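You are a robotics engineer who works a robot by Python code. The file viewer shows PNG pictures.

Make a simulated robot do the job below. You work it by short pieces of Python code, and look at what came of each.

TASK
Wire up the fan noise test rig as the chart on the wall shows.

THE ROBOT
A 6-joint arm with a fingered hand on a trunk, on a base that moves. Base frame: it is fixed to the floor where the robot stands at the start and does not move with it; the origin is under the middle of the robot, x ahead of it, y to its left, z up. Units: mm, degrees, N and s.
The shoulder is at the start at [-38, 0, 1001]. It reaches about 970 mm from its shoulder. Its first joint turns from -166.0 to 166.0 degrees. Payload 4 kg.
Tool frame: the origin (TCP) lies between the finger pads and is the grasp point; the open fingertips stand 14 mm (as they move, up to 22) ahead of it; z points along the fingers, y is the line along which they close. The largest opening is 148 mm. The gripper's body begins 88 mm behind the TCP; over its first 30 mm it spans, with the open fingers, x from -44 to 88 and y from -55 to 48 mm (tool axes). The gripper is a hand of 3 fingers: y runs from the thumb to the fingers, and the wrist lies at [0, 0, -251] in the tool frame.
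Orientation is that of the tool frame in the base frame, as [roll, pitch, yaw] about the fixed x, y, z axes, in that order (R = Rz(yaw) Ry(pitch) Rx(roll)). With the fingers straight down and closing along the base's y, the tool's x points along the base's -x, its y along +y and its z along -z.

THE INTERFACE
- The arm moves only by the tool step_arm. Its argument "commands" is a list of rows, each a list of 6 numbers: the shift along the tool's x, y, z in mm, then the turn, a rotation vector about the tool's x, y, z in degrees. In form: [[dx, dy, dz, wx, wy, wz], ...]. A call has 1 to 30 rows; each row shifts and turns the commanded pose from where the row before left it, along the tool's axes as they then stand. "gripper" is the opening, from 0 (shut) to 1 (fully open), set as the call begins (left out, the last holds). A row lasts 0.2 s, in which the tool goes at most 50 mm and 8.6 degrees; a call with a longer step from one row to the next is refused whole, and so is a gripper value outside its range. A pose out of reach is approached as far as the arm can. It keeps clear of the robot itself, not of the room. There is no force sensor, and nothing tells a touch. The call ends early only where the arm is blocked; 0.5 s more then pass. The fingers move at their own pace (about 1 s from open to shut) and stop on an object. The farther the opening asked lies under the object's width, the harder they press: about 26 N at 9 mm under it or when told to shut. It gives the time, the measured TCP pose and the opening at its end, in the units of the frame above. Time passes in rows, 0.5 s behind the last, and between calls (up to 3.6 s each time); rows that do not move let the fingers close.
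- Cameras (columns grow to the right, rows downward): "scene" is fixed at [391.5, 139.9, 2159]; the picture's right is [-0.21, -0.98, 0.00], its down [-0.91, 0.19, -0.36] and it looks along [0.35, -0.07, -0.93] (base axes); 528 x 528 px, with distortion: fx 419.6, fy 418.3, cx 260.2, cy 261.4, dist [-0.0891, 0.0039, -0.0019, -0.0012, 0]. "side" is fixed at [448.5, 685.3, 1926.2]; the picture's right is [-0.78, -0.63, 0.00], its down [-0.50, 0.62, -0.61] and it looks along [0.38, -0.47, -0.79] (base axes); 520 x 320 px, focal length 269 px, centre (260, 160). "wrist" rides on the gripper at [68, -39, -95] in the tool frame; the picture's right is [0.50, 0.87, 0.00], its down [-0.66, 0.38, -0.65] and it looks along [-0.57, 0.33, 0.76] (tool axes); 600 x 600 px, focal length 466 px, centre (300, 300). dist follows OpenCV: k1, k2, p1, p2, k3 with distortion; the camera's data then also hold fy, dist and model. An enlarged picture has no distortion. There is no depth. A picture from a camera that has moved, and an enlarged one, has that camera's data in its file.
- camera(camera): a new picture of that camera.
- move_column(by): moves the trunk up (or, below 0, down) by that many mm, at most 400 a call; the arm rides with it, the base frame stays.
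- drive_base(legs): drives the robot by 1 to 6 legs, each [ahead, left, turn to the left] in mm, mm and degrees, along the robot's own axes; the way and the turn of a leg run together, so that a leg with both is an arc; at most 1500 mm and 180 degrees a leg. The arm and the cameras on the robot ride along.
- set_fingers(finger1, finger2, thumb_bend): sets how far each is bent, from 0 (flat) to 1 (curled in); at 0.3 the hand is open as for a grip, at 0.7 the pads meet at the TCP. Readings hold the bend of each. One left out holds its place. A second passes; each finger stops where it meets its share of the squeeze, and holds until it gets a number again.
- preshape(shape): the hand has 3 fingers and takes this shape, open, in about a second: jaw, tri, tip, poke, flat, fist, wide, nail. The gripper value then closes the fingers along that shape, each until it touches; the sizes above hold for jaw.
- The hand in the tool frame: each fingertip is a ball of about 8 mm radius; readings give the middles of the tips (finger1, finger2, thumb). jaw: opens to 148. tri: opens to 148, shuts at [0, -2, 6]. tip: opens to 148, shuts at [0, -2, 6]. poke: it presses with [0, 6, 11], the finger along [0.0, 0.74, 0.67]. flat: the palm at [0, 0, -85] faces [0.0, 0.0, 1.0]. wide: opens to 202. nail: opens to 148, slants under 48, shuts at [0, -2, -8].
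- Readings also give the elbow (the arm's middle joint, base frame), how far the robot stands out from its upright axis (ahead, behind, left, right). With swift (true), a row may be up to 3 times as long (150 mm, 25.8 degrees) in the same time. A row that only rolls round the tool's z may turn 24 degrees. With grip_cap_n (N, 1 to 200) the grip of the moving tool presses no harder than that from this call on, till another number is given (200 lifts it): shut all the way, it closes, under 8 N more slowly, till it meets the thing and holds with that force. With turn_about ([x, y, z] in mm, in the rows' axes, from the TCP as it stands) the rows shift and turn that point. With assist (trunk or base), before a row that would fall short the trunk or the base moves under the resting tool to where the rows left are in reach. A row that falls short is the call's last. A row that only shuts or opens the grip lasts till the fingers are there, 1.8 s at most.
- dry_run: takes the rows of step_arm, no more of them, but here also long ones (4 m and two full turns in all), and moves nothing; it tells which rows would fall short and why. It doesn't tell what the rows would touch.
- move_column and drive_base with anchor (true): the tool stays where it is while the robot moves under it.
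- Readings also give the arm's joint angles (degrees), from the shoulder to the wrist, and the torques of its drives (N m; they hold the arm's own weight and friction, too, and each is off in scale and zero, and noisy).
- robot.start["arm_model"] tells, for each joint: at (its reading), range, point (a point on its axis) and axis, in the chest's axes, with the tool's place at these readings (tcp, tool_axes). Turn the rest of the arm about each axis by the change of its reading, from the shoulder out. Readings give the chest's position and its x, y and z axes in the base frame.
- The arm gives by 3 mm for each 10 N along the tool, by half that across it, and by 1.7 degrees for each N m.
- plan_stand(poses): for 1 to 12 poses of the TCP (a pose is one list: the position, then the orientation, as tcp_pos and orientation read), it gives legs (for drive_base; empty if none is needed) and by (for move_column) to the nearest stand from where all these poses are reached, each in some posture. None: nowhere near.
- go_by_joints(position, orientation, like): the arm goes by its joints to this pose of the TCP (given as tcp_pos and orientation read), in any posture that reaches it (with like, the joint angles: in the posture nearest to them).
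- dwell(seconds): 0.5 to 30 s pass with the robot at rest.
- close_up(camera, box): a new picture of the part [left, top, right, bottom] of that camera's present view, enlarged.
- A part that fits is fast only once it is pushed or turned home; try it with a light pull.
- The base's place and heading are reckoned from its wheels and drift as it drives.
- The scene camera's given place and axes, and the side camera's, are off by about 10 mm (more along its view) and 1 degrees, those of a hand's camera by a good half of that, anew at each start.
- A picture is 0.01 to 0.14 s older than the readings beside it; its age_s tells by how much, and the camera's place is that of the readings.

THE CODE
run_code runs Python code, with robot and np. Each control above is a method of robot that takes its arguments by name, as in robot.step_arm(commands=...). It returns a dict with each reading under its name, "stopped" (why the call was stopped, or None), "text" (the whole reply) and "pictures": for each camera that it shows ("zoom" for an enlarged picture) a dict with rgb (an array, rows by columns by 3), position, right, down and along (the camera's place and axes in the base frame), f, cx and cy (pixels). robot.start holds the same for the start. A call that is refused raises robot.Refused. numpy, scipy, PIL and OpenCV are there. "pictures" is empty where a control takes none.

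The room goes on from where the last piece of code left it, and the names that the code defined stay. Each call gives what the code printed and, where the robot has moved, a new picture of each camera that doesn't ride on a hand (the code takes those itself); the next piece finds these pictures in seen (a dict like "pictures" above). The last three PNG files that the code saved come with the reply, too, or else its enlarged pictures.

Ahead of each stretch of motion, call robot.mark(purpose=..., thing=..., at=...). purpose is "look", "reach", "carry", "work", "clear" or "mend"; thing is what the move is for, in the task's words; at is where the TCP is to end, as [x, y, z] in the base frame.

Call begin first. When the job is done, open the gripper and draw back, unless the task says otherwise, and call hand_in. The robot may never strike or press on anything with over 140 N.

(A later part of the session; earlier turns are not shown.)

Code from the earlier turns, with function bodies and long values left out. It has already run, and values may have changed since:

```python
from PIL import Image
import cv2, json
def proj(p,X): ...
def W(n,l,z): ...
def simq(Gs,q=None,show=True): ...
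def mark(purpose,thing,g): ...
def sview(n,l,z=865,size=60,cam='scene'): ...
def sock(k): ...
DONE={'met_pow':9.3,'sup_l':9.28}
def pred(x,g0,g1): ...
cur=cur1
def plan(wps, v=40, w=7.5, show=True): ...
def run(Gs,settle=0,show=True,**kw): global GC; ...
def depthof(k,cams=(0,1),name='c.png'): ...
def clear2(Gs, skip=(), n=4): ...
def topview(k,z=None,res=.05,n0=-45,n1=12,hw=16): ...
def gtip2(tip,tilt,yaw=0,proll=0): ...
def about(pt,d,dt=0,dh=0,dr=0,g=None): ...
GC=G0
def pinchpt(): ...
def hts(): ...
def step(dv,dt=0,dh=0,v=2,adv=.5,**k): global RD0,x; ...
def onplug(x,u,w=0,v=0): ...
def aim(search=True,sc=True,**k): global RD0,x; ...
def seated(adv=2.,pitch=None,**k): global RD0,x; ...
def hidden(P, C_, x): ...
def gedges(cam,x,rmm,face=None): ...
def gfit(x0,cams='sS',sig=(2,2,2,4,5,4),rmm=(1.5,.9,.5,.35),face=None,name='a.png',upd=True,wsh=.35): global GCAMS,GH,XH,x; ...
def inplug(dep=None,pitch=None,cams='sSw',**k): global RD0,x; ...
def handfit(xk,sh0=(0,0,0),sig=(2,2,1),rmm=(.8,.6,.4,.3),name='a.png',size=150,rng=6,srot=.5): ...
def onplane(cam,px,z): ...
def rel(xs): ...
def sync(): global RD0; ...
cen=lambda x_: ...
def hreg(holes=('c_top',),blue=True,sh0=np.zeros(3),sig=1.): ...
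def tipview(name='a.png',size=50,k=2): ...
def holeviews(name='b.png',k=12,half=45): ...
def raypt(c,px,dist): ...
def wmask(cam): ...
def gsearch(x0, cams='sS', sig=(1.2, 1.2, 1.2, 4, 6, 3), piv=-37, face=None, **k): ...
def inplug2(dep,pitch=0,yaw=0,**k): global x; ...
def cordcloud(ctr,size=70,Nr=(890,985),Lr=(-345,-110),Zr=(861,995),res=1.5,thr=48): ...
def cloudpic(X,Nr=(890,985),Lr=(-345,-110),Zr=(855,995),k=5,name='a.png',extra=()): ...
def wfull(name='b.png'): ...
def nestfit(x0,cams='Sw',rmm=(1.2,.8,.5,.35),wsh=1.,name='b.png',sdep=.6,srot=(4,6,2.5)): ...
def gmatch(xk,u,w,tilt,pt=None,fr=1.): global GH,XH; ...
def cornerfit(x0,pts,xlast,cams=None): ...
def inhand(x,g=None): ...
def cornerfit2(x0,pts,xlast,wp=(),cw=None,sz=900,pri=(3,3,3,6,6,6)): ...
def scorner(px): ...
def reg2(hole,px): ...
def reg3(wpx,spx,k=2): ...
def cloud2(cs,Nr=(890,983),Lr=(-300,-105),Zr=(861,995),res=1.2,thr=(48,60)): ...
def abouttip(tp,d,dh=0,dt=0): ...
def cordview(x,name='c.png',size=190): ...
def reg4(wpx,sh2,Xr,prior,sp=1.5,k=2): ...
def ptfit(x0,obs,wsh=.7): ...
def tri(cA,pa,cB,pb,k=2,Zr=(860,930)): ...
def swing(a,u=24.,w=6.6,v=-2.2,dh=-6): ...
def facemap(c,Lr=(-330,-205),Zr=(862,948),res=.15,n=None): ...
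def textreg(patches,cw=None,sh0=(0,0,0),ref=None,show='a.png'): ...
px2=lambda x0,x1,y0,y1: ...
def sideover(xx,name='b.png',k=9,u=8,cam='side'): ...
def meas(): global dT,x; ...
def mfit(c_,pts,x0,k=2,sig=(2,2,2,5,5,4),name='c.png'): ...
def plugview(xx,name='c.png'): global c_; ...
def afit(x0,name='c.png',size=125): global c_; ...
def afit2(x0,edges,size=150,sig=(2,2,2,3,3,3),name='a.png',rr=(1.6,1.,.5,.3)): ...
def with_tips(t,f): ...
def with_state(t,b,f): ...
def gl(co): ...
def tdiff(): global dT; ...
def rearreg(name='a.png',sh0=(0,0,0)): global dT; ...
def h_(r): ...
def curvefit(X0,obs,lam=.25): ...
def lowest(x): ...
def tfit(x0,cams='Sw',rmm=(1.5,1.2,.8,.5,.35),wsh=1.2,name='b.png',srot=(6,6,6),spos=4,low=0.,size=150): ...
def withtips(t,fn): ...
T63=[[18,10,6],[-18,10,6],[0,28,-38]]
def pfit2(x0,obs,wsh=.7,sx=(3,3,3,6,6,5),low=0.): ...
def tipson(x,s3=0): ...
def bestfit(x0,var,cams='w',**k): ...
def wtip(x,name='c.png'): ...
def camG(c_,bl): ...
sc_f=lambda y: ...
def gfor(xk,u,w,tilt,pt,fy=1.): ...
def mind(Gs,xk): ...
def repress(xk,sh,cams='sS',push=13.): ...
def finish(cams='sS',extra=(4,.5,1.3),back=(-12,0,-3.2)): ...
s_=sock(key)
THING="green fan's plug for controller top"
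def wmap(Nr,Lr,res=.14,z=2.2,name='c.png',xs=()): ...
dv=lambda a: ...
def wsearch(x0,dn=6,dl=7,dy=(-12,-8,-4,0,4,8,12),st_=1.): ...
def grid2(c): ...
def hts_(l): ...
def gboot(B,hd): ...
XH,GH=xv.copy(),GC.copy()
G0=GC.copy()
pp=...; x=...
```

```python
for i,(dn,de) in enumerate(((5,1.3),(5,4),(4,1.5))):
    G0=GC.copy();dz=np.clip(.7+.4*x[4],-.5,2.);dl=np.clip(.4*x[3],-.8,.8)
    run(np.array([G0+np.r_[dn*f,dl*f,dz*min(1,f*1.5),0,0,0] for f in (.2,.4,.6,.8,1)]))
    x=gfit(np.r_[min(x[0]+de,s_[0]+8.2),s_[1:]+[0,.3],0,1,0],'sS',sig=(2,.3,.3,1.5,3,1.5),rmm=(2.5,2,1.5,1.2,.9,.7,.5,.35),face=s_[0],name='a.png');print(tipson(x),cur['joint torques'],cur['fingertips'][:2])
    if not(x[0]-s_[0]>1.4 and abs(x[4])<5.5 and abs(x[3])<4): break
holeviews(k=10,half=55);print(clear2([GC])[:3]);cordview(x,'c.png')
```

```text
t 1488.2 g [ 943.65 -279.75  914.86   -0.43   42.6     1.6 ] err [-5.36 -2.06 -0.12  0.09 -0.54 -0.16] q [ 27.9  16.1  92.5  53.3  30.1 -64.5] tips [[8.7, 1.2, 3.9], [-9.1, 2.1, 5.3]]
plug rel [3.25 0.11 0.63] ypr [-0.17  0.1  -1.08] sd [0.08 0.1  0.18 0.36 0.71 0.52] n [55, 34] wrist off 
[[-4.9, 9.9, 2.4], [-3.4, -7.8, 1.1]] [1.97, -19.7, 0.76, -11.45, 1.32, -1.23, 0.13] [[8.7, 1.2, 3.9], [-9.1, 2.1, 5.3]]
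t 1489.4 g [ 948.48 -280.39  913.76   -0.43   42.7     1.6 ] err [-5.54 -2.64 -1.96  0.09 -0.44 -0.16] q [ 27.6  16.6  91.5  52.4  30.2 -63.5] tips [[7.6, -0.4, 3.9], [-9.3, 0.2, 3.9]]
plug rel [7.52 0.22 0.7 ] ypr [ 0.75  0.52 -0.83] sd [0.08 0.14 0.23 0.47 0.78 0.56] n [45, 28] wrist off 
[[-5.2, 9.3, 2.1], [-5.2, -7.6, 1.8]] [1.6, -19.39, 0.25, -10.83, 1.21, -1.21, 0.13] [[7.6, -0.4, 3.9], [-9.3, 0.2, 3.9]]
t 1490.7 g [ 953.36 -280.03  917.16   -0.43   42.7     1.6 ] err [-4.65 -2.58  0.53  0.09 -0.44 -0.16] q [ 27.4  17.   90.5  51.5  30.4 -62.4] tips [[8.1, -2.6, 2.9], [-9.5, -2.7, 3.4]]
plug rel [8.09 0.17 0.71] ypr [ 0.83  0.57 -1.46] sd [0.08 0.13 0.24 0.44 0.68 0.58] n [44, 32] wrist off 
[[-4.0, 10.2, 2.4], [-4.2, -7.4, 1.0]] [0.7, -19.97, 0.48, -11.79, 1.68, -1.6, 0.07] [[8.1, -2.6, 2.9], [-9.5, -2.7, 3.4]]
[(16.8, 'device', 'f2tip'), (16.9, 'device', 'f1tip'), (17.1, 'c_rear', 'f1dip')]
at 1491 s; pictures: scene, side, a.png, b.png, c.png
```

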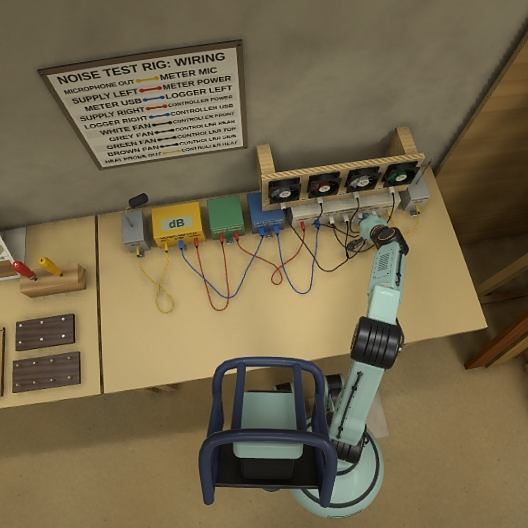

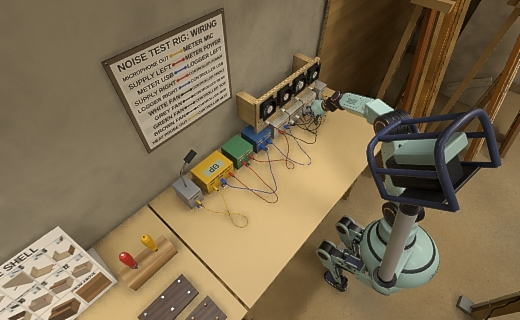

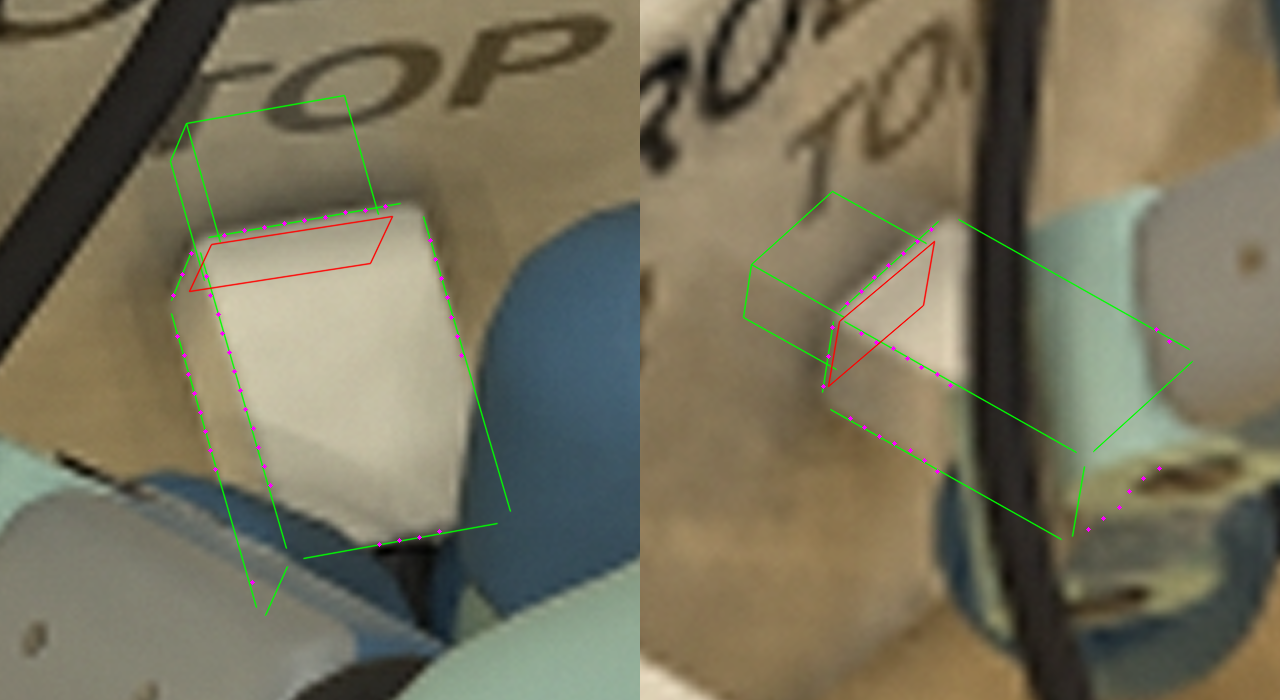

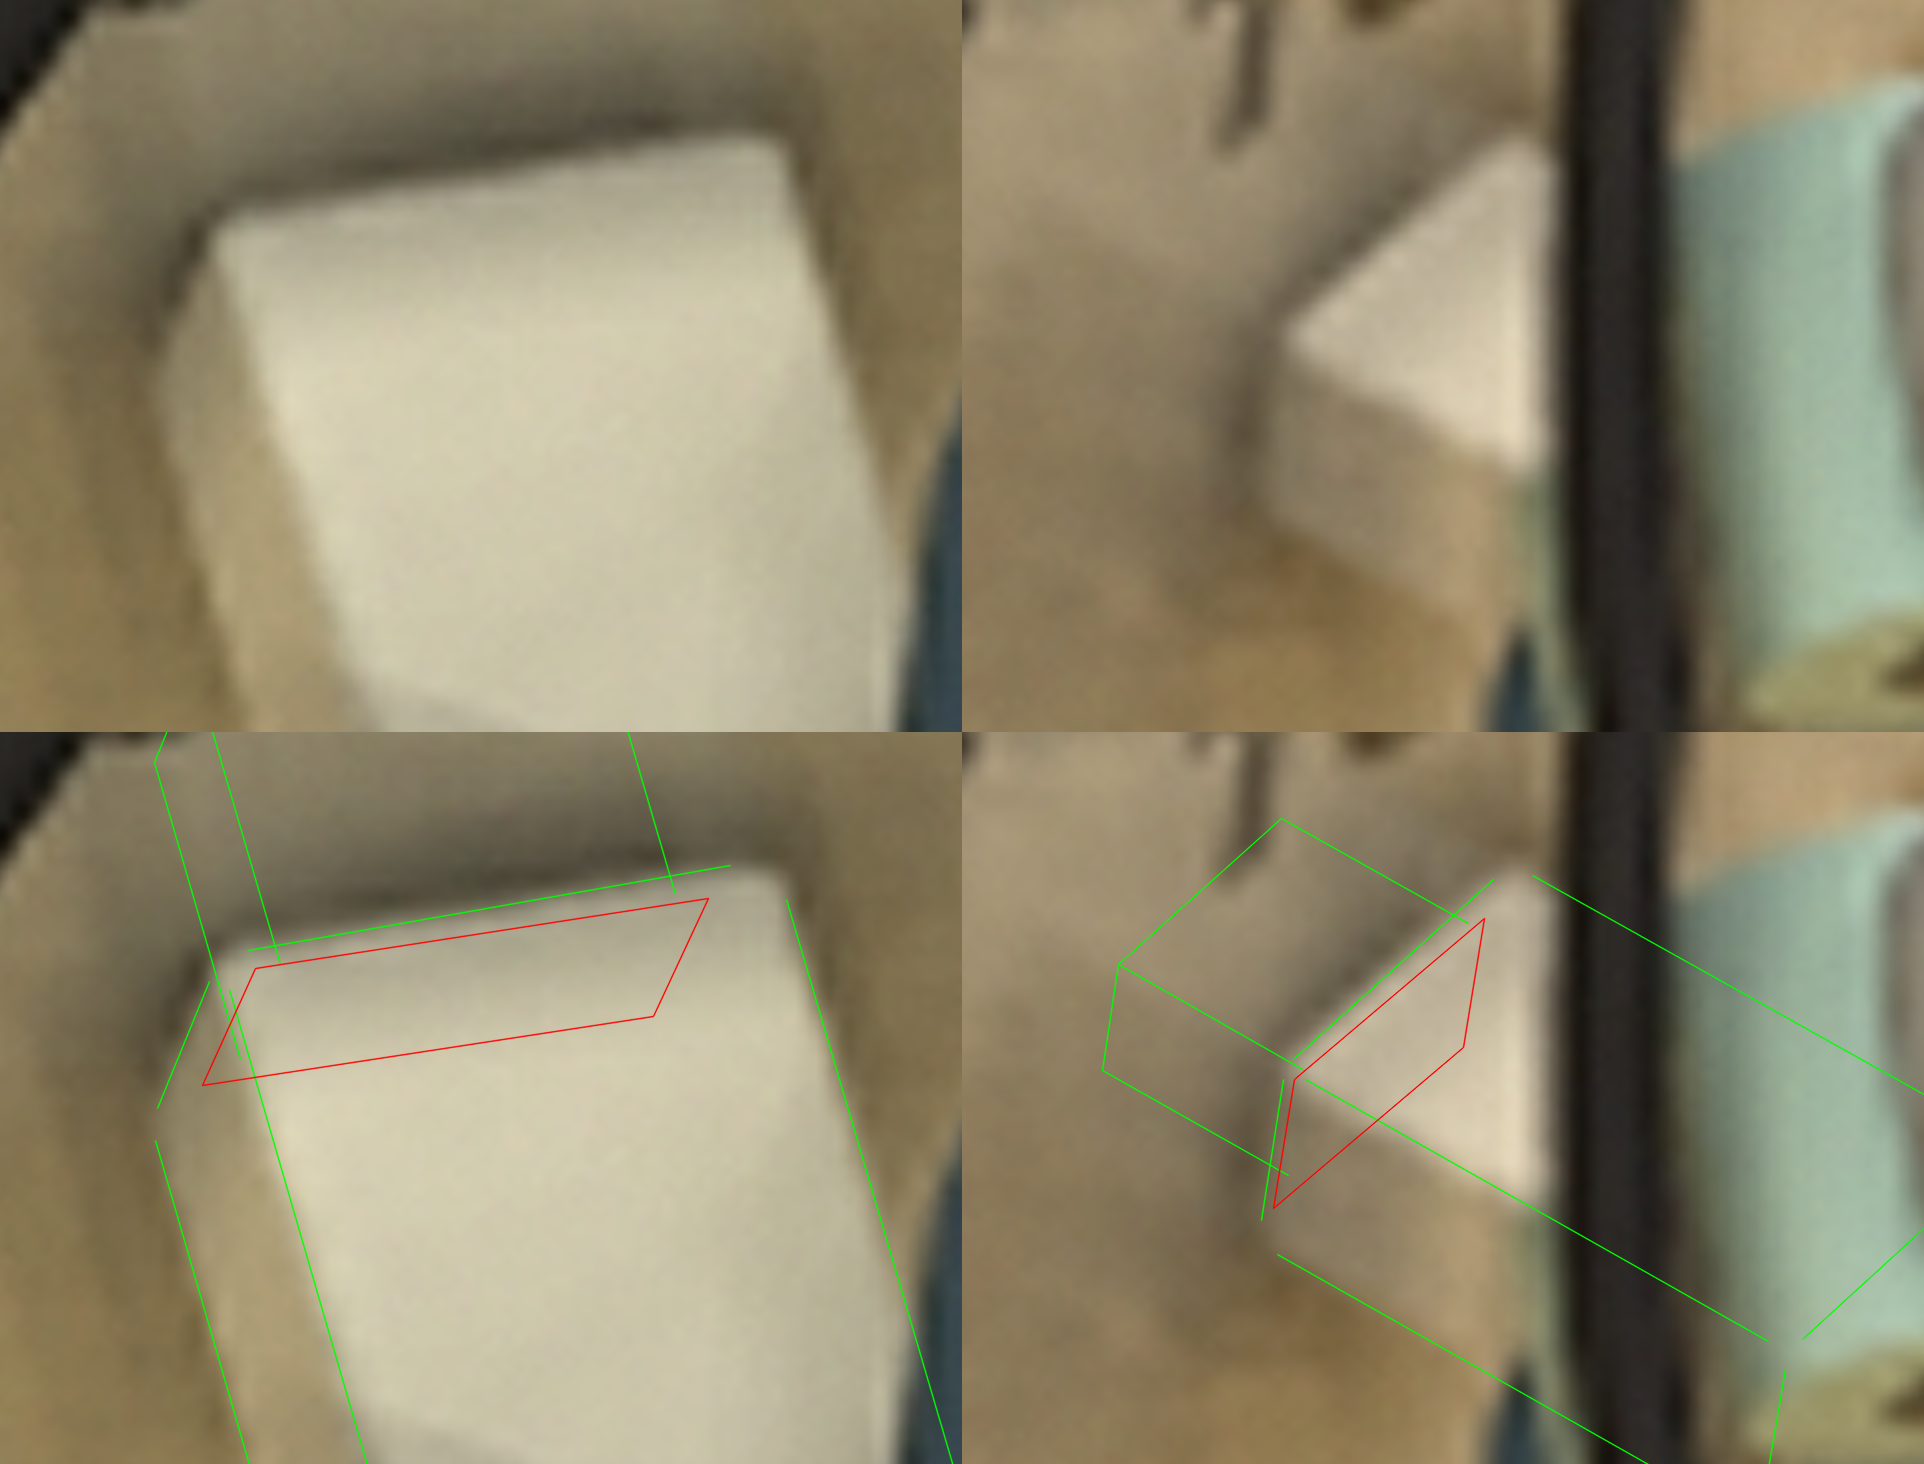

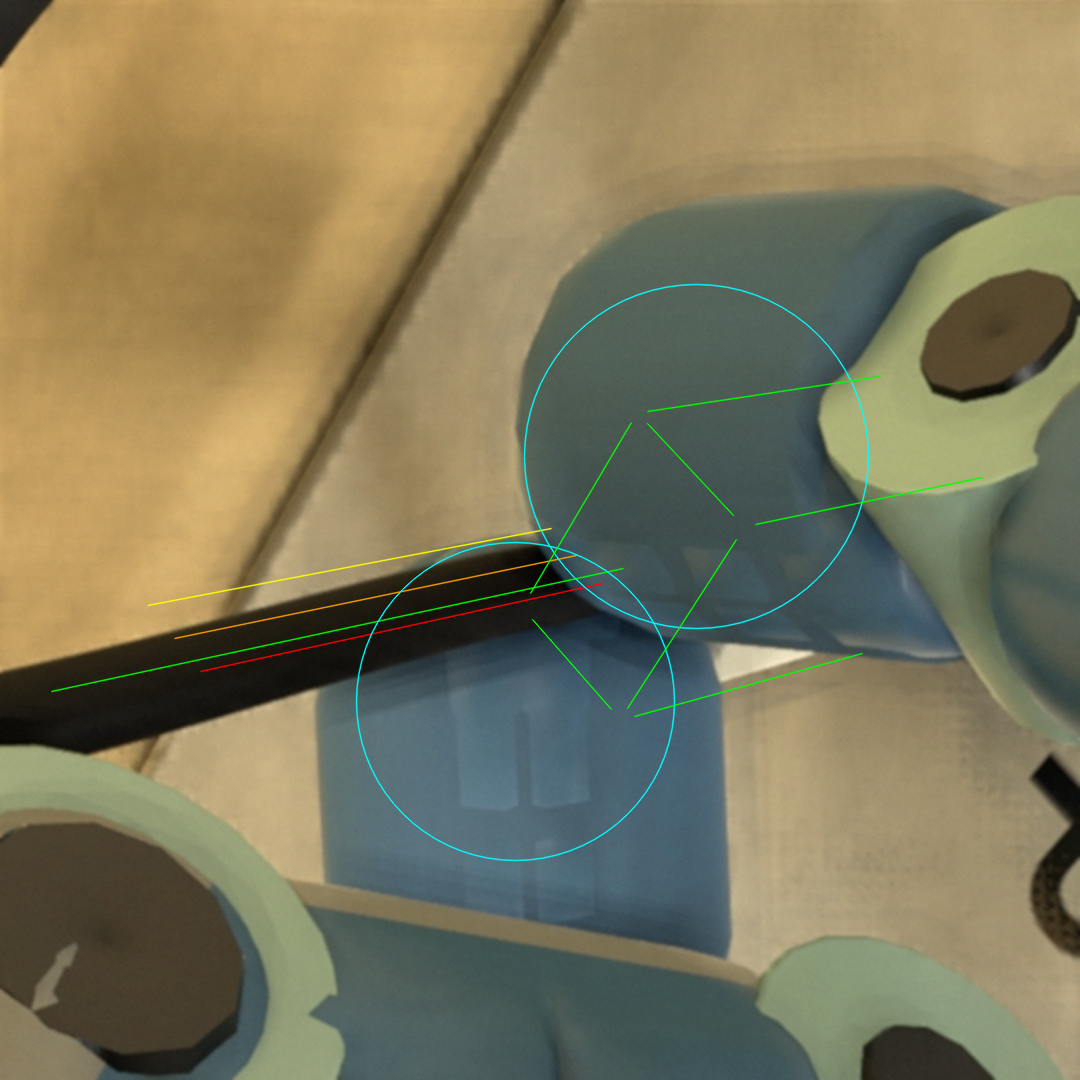

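```python
if finish(extra=(2.5,0,.5),back=(-11.5,0,-3.4)):
    G0=GC.copy();mark('clear',THING,np.r_[740,-370,1110,0,40,0])
    wp=[G0+[-1,0,16,0,0,0],G0+[-10,-5,50,0,0,0],G0+[-35,-14,100,0,0,0],np.r_[840,-325,1070,0,42,0],np.r_[740,-370,1110,0,40,0]]
    Gs,ok=plan(wp,v=18);print(ok,withtips(T63,lambda:clear2(Gs[1:])[:3]));simq(Gs);run(Gs,settle=1)
    x=gfit(np.r_[s_+[8.2,0,.2],0,0,0],'sS',sig=(1.,.3,.3,2,3,2),rmm=(1.2,.9,.7,.5,.35),face=s_[0],name='a.png',upd=False);DONE['c_top']=x.copy()
    cA=sview(910,-200,900,190);cB=sview(910,-220,910,130,'side');Image.fromarray(grid2(cA)).save('b.png');Image.fromarray(grid2(cB)).save('c.png')
```

```text
t 1491.4 g [ 953.89 -280.5   918.46   -0.43   42.7     1.6 ] err [-6.62 -3.05  1.33  0.09 -0.44 -0.16] q [ 27.4  17.1  90.3  51.3  30.5 -62. ] tips [[8.1, -2.6, 2.9], [-9.5, -2.7, 3.4]]
plug rel [8.21 0.02 0.7 ] ypr [ 0.5   1.09 -1.06] sd [0.08 0.13 0.25 0.48 0.74 0.6 ] n [41, 32] wrist off 
[0.16, -20.22, 0.82, -12.65, 1.67, -1.64, 0.09]
t 1492.7 g [ 946.41 -278.48  914.56   -0.33   43.      1.5 ] err [-2.6  -1.02  0.83  0.19 -0.14 -0.26] q [ 27.7  16.3  92.3  53.7  29.8 -64.9] tips [[7.7, 3.0, 4.5], [-9.6, 3.3, 4.3]]
[3.15, -19.35, 0.54, -7.95, 0.56, -0.49, 0.11]
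t 1493.8 bend [0.63, 0.63, 1.0] [[18.0, 10.2, 5.8], [-18.5, 9.6, 4.9], [-0.2, 28.8, -39.2]] w 36.6
20 rows 1 0 every row is in reach []
True [(17.2, 'device', 'f1tip'), (17.6, 'device', 'f2tip'), (28.1, 'c_rear', 'f1tip')]
n 20 end q [ 59.  -3.  90.  48.  68. -68.] min [ 28.  -3.  88.  44.  30. -68.] max [ 59.  16.  92.  52.  68. -55.] step [3. 1. 1. 3. 2. 3.] err 0.0
t 1498.1 g [ 739.39 -371.65 1111.25   -0.13   40.      0.1 ] err [-0.61 -1.65  1.25 -0.13  0.    0.1 ] q [ 59.4  -2.7  90.1  48.2  67.7 -68.4] tips [[18.0, 10.2, 5.8], [-18.5, 9.6, 4.9]]
plug rel [8.04 0.09 0.54] ypr [ 0.4   0.44 -0.37] sd [0.05 0.13 0.17 0.31 0.44 0.5 ] n [55, 66] wrist off
at 1498 s; pictures: scene, side, a.png, b.png, c.png
```

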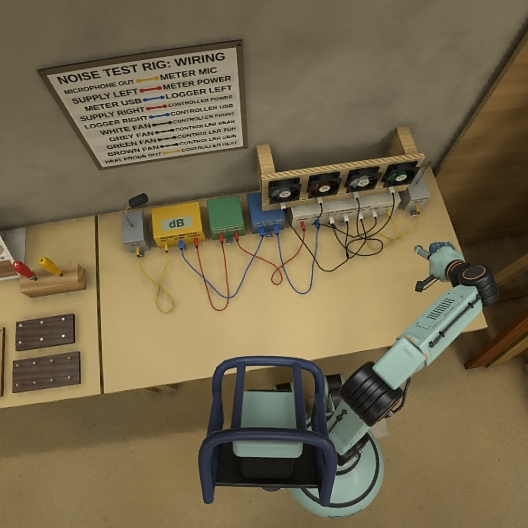

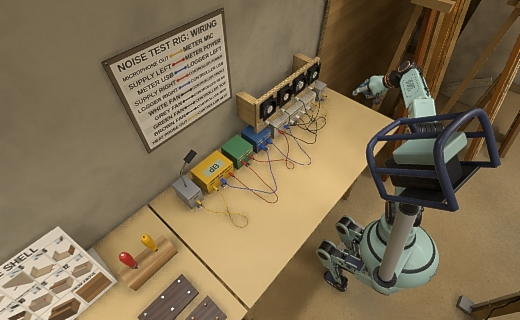

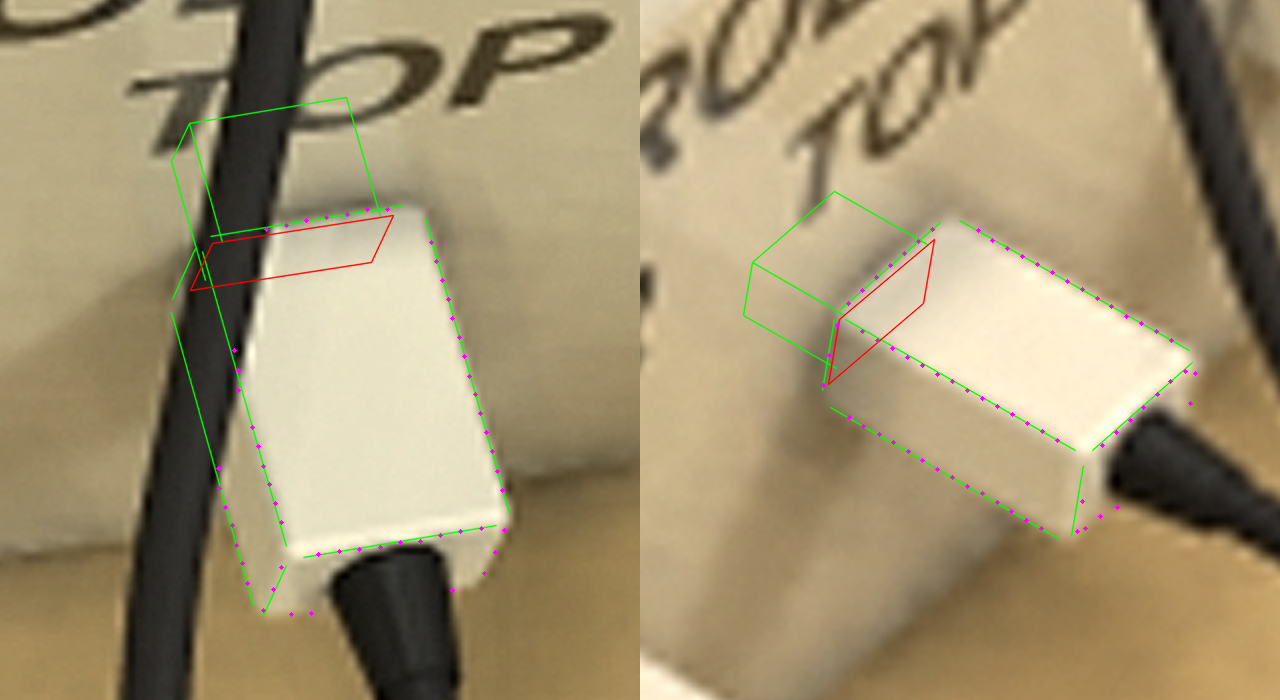

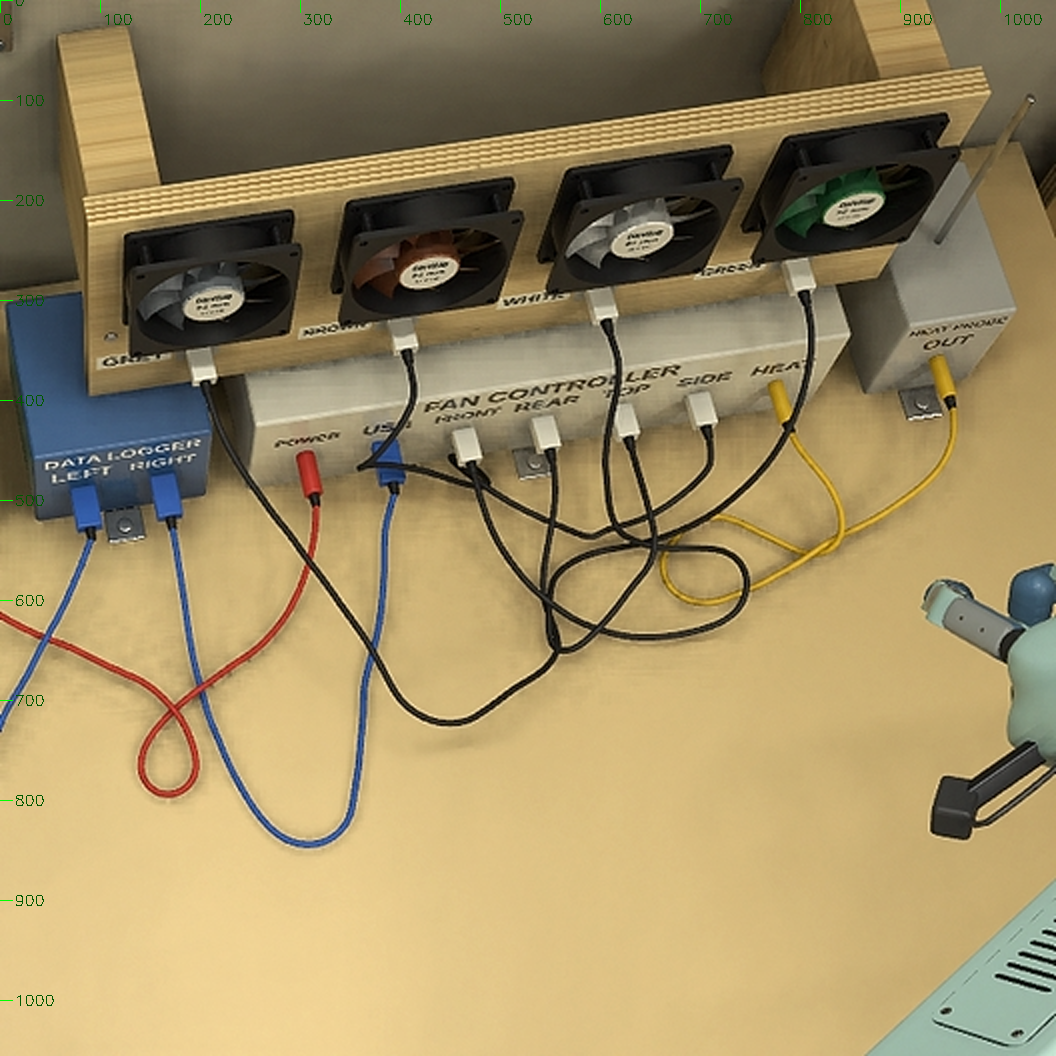

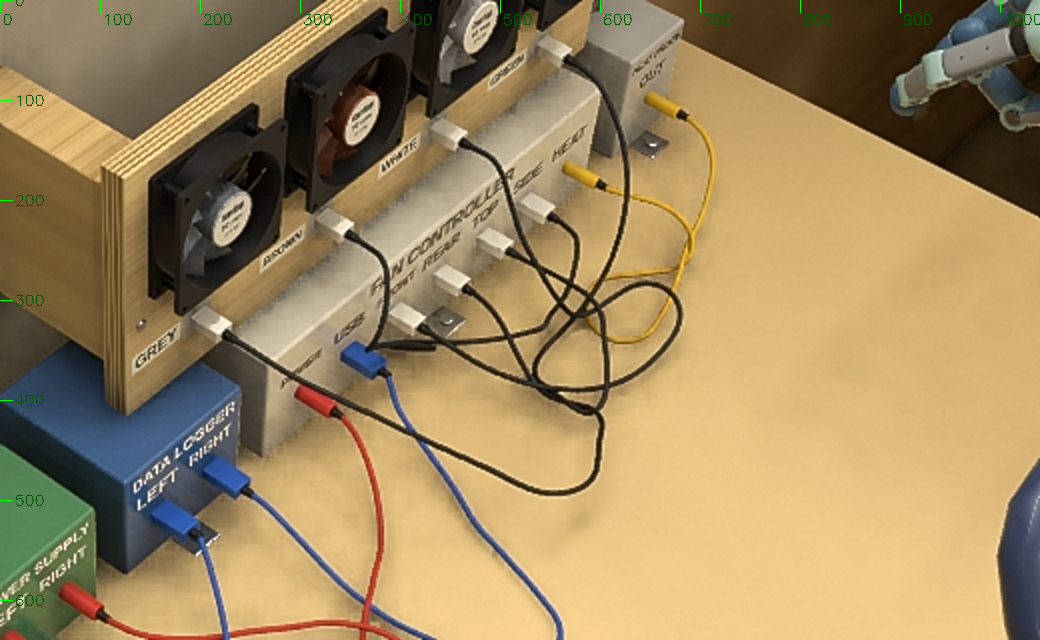

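```python
RES={}
for k in ('mic_out','met_mic','met_usb','met_pow','sup_l','sup_r','log_l','log_r','c_pow','c_usb','c_heat','heat_out'):
    try: RES[k]=depthof(k,name='t.png')
    except Exception as e: print(k,e)
    print('   was',DONE[k] if not isinstance(DONE[k],np.ndarray) else DONE[k].round(1))
T=[]
for key in ('c_front','c_rear','c_top','c_side','f_grey','f_brown','f_white','f_green'):
    s_=sock(key)+([0,-1,.2] if key=='f_white' else 0);print(key,end=' ')
    gfit(np.r_[s_+[8.1,0,.2],0,0,0],'sS',sig=(1.,.6,.5,2,3,2),rmm=(1.5,1.2,.9,.7,.5,.35),face=s_[0],name='t.png',upd=False);T.append(np.array(Image.open('t.png').resize((640,350))))
T.append(T[0]*0);Image.fromarray(np.vstack([np.hstack(T[i:i+3]) for i in (0,3,6)])).save('a.png')
V=[cv2.resize(topview(k),None,fx=.45,fy=.45,interpolation=cv2.INTER_AREA) for k in RES];Image.fromarray(np.vstack([np.hstack(V[:6]),np.hstack(V[6:])])).save('b.png')
z=robot.close_up(camera='scene',box=[30,30,260,180])['pictures']['zoom']['rgb'];Image.fromarray(cv2.resize(z,None,fx=2.2,fy=2.2,interpolation=cv2.INTER_CUBIC)).save('c.png')
```

```text
mic_out depth 14.3 of 14 off [0.05 0.13] [0.26 1.19 0.  ]
   was 14.2
met_mic depth 13.8 of 14 off [-0.18 -0.38] [ 0.01 -0.21  0.  ]
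   was 13.8
met_usb depth 8.6 of 8.6 off [-0.25  0.07] [0.52 0.35 2.35]
   was 8.6
met_pow depth 8.7 of 9.1 off [-0.25 -0.15] [0.61 1.05 0.  ]
   was 9.3
sup_l depth 8.9 of 9.1 off [-0.11  0.05] [-0.04  0.08 -0.  ]
   was 9.28
sup_r depth 9.4 of 9.1 off [-0.04 -0.06] [ 0.86  0.16 -0.  ]
   was 9.4
log_l depth 8.7 of 8.6 off [-0.49 -0.55] [-0.31 -2.22 -1.36]
   was 8.8
log_r depth 8.6 of 8.6 off [-0.15 -0.04] [-0.24  0.83 -2.23]
   was 8.9
c_pow depth 9.6 of 9.1 off [ 0.34 -0.41] [-0.24 -0.52 -0.  ]
   was 9.7
c_usb depth 8.8 of 8.6 off [-0.31 -0.14] [-0.76  0.09  0.06]
   was 8.8
c_heat depth 14.6 of 14 off [-0.53 -0.64] [ 0.58 -0.41  0.  ]
   was 14.7
heat_out depth 14.7 of 14 off [-0.26 -0.53] [-0.33  0.21 -0.  ]
   was 14
c_front plug rel [8.16 0.12 0.3 ] ypr [ 0.35  2.14 -2.1 ] sd [0.05 0.09 0.16 0.24 0.45 0.41] n [71, 66] wrist off 
c_rear plug rel [ 8.24  0.   -0.  ] ypr [ 0.18  0.33 -0.43] sd [0.05 0.09 0.16 0.25 0.43 0.42] n [71, 65] wrist off 
c_top plug rel [8.02 0.11 0.58] ypr [ 0.42  0.43 -0.33] sd [0.05 0.13 0.17 0.31 0.44 0.51] n [55, 66] wrist off 
c_side plug rel [8.07 0.22 0.37] ypr [ 0.5   2.58 -2.38] sd [0.05 0.1  0.17 0.28 0.46 0.44] n [71, 66] wrist off 
f_grey plug rel [7.82 0.22 1.12] ypr [ 0.65  2.66 -1.26] sd [0.07 0.12 0.17 0.28 0.45 0.63] n [27, 66] wrist off 
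f_brown plug rel [8.04 0.08 0.85] ypr [ 0.16  1.28 -3.1 ] sd [0.06 0.08 0.15 0.22 0.42 0.4 ] n [59, 65] wrist off 
f_white plug rel [7.74 0.25 0.48] ypr [-0.11 -0.34  0.24] sd [0.06 0.09 0.15 0.25 0.4  0.41] n [62, 68] wrist off 
f_green plug rel [ 8.   -0.08  0.29] ypr [-0.21  2.4   0.95] sd [0.06 0.11 0.16 0.3  0.44 0.42] n [60, 68] wrist off
at 1498 s; pictures: a.png, b.png, c.png
```

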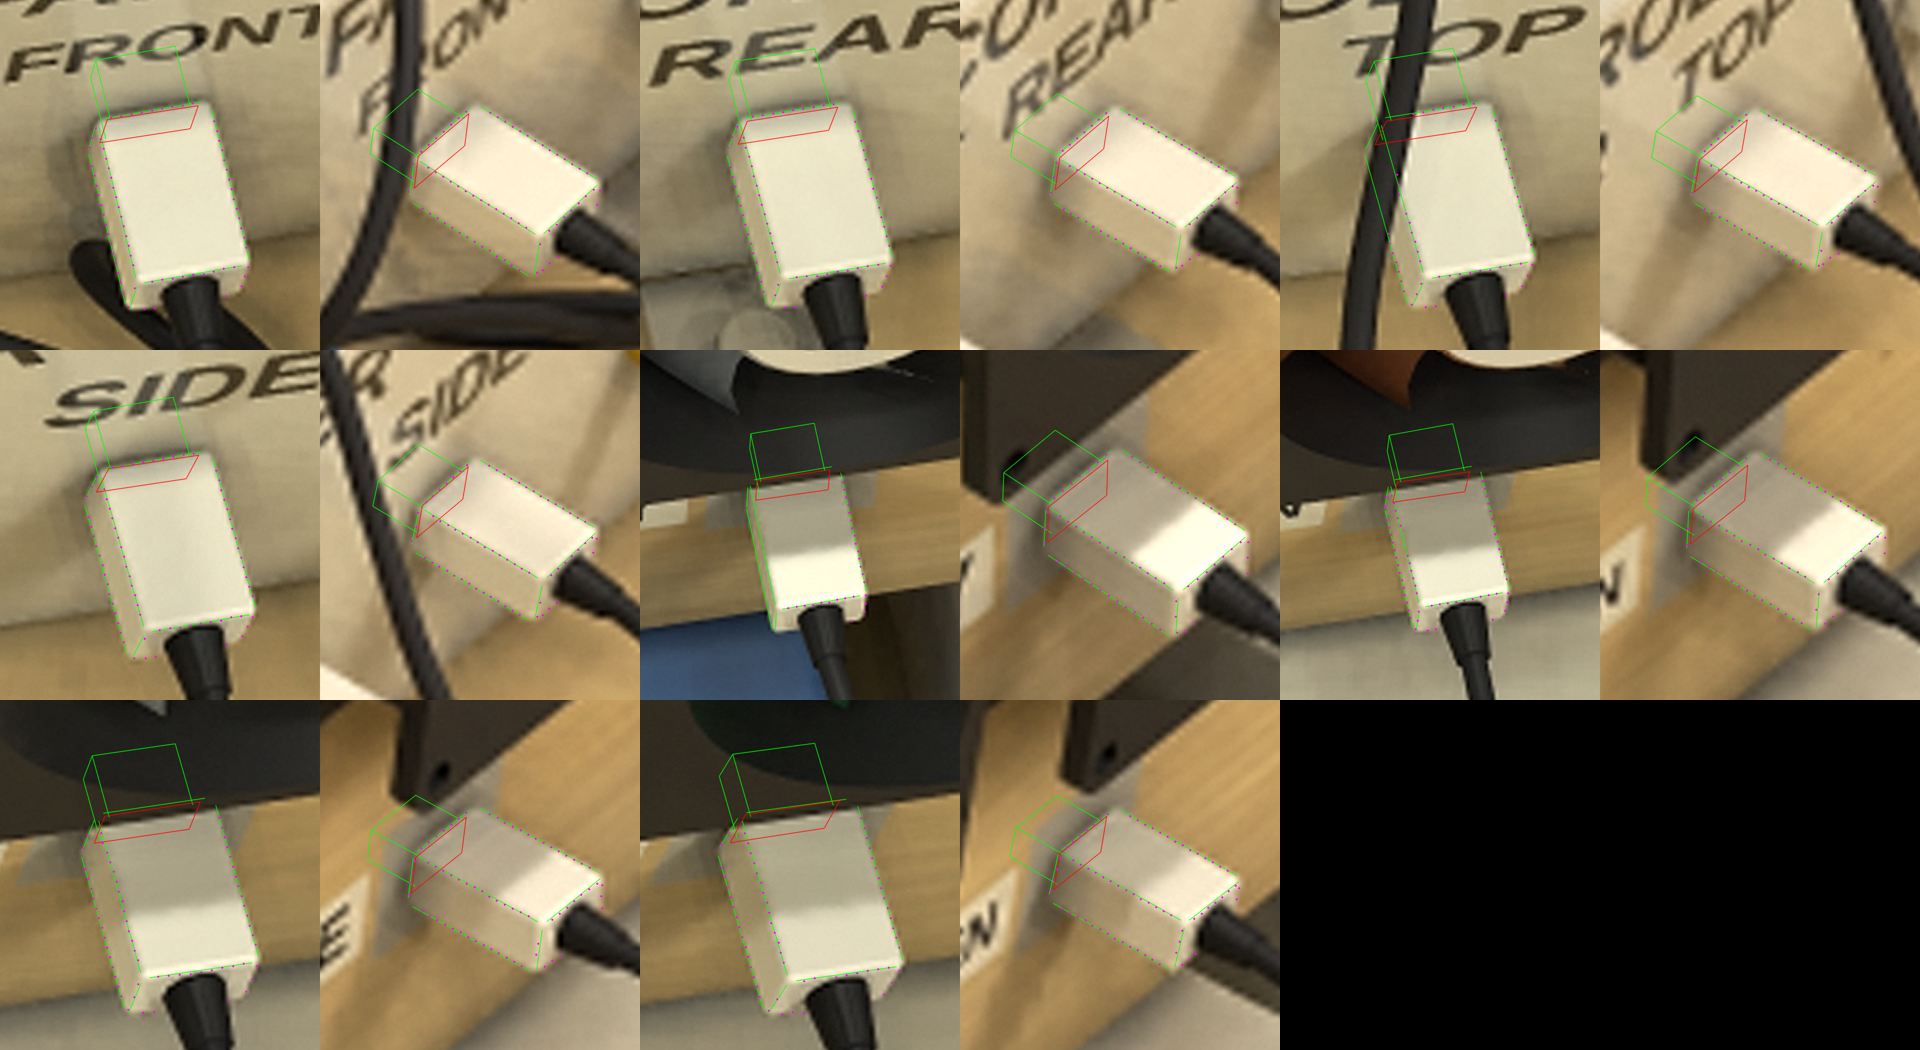

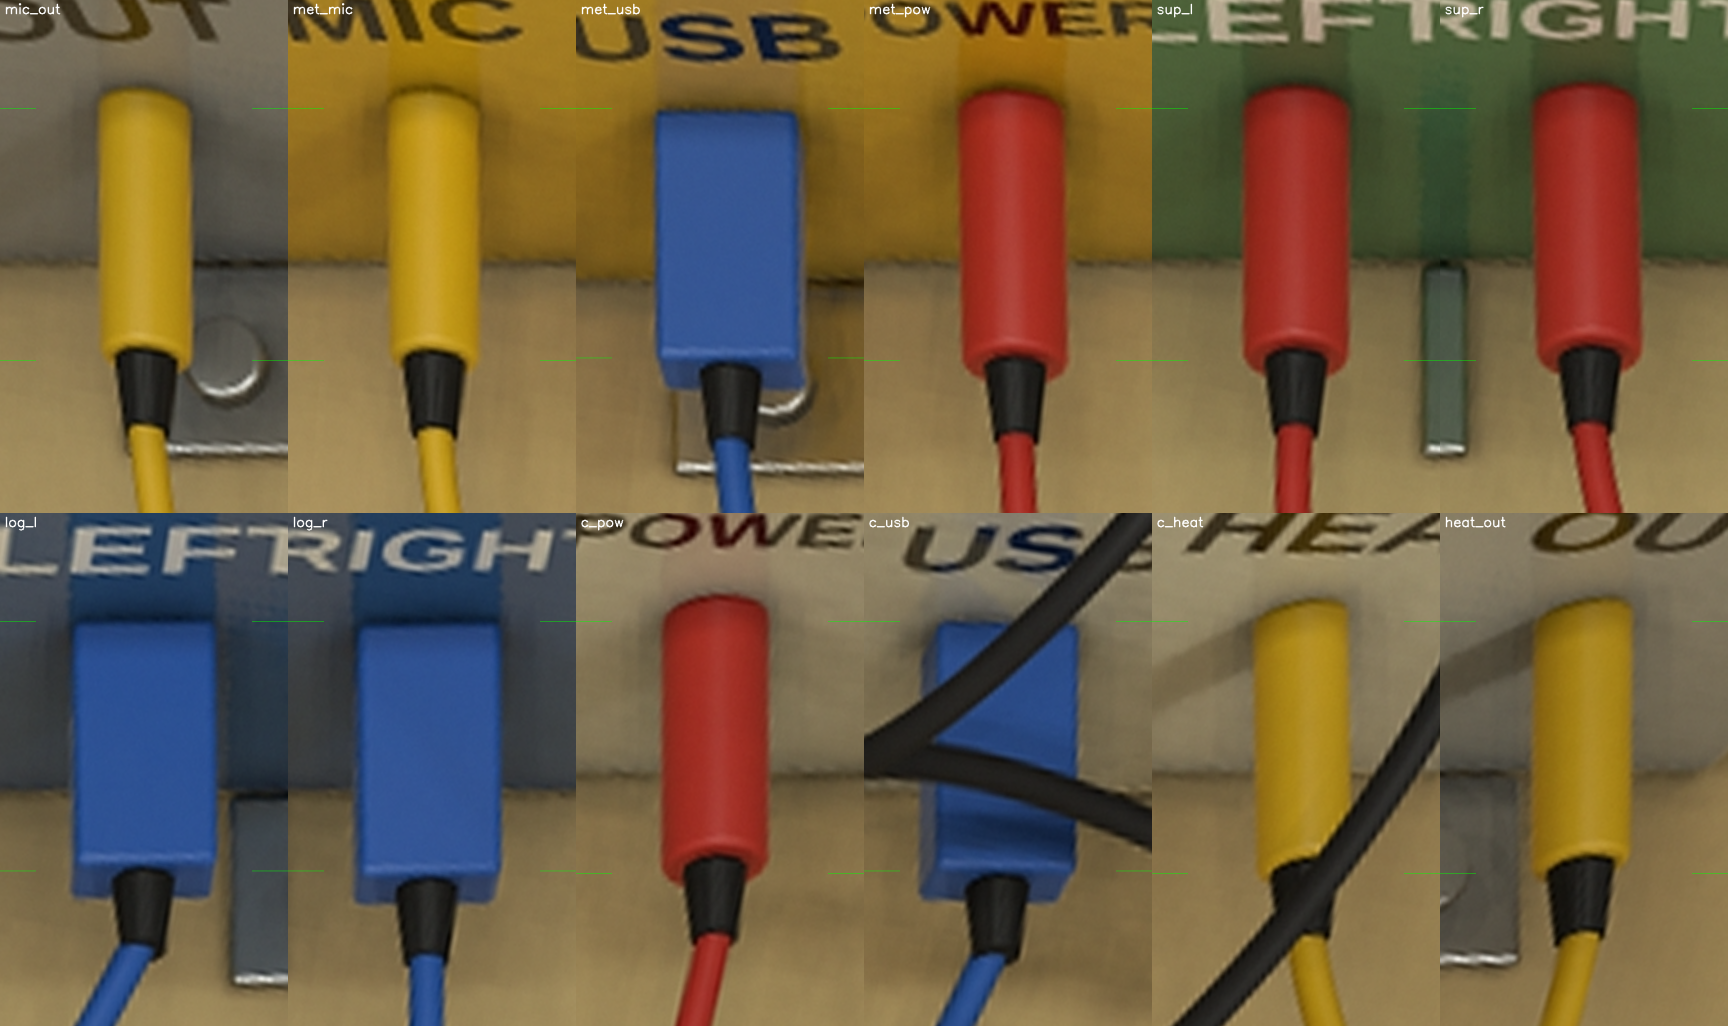

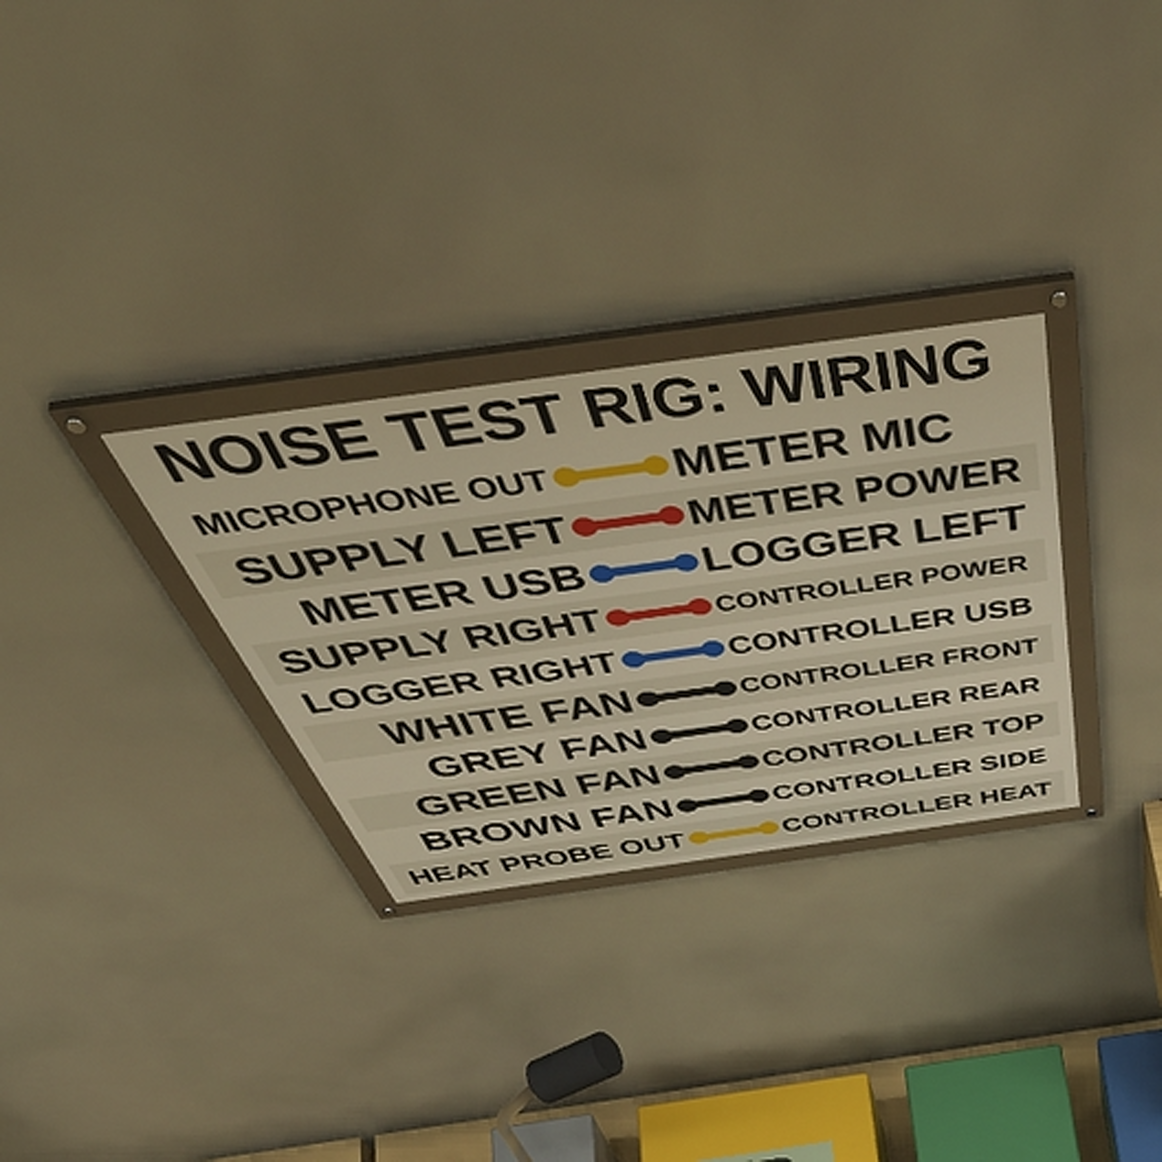

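```python
def jview(k,nm,h=11,N_=4):
    s=sock(k);ims=[]
    for i in range(N_):
        c_=sview(*s,14,nm);ims.append(c_['rgb'].astype(float))
    im=np.mean(ims,0);p=proj(c_,W(*(s+[-3,0,0])));sc=c_['f']/np.linalg.norm(W(*s)-c_['position']);k_=480/(2*h*sc)
    M=np.array([[k_,0,240-k_*p[0]],[0,k_,240-k_*p[1]]]);o=cv2.warpAffine(im,M,(480,480),flags=cv2.INTER_CUBIC);o=np.clip(o/np.percentile(o,99)*255,0,255).astype(np.uint8);cv2.putText(o,k,(5,25),0,.8,(0,255,0),2);return o
Image.fromarray(np.vstack([np.hstack([jview(k,'side') for k in r]) for r in (('f_grey','f_brown','f_white','f_green'),('c_front','c_rear','c_top','c_side'))])).save('a.png')
Image.fromarray(np.vstack([np.hstack([jview(k,nm) for k in ('met_pow','sup_l','sup_r','c_pow')]) for nm in ('scene','side')])).save('b.png')
for key in ('f_white','f_grey','f_brown','f_green'):
    s_=sock(key)+([0,-1,.2] if key=='f_white' else 0);print(key,'was',(DONE[key]-np.r_[s_,0,0,0]).round(2) if isinstance(DONE[key],np.ndarray) else DONE[key])
    for i in range(3): gfit(np.r_[s_+[8.1,0,.3],0,0,0],'sS',sig=(1.,.3,.3,2,3,2),rmm=(1.2,.9,.7,.5,.35),face=s_[0],name='t.png',upd=False)
Image.fromarray(np.vstack([np.hstack([jview(k,nm) for k in ('mic_out','met_mic','c_heat','heat_out')]) for nm in ('scene','side')])).save('c.png')
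for nm in ('a.png','b.png'): Image.open(nm).copy().save(nm)
```

```text
f_white was [ 8.08  0.21  0.39  0.08 -0.27 -0.37]
plug rel [7.77 0.23 0.39] ypr [-0.08 -0.45  0.48] sd [0.06 0.09 0.15 0.26 0.4  0.41] n [62, 68] wrist off 
plug rel [7.76 0.24 0.42] ypr [-0.07 -0.4   0.34] sd [0.06 0.09 0.15 0.25 0.4  0.41] n [62, 69] wrist off 
plug rel [7.79 0.22 0.41] ypr [-0.1  -0.39  0.18] sd [0.06 0.09 0.15 0.25 0.4  0.4 ] n [62, 68] wrist off 
f_grey was K3
plug rel [7.8  0.18 1.1 ] ypr [ 0.54  2.58 -1.17] sd [0.06 0.11 0.17 0.28 0.44 0.62] n [27, 65] wrist off 
plug rel [7.81 0.18 1.11] ypr [ 0.56  2.63 -1.24] sd [0.06 0.11 0.17 0.28 0.45 0.62] n [27, 65] wrist off 
plug rel [7.81 0.15 1.09] ypr [ 0.5   2.58 -1.18] sd [0.07 0.11 0.17 0.28 0.45 0.63] n [27, 65] wrist off 
f_brown was 8.0
plug rel [8.05 0.06 0.83] ypr [ 0.16  1.33 -3.13] sd [0.06 0.08 0.15 0.23 0.41 0.4 ] n [60, 65] wrist off 
plug rel [8.09 0.07 0.83] ypr [ 0.21  1.39 -3.16] sd [0.06 0.08 0.15 0.22 0.42 0.4 ] n [60, 65] wrist off 
plug rel [8.05 0.07 0.81] ypr [ 0.18  1.25 -3.13] sd [0.06 0.08 0.15 0.23 0.42 0.4 ] n [61, 65] wrist off 
f_green was K4
plug rel [ 8.02 -0.11  0.28] ypr [-0.29  2.39  0.87] sd [0.06 0.11 0.16 0.3  0.44 0.42] n [60, 67] wrist off 
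plug rel [ 7.99 -0.1   0.28] ypr [-0.31  2.3   0.96] sd [0.06 0.11 0.16 0.3  0.43 0.42] n [61, 68] wrist off 
plug rel [ 8.03 -0.06  0.29] ypr [-0.16  2.41  0.79] sd [0.06 0.11 0.16 0.3  0.44 0.42] n [60, 67] wrist off
at 1498 s; pictures: c.png, a.png, b.png
```

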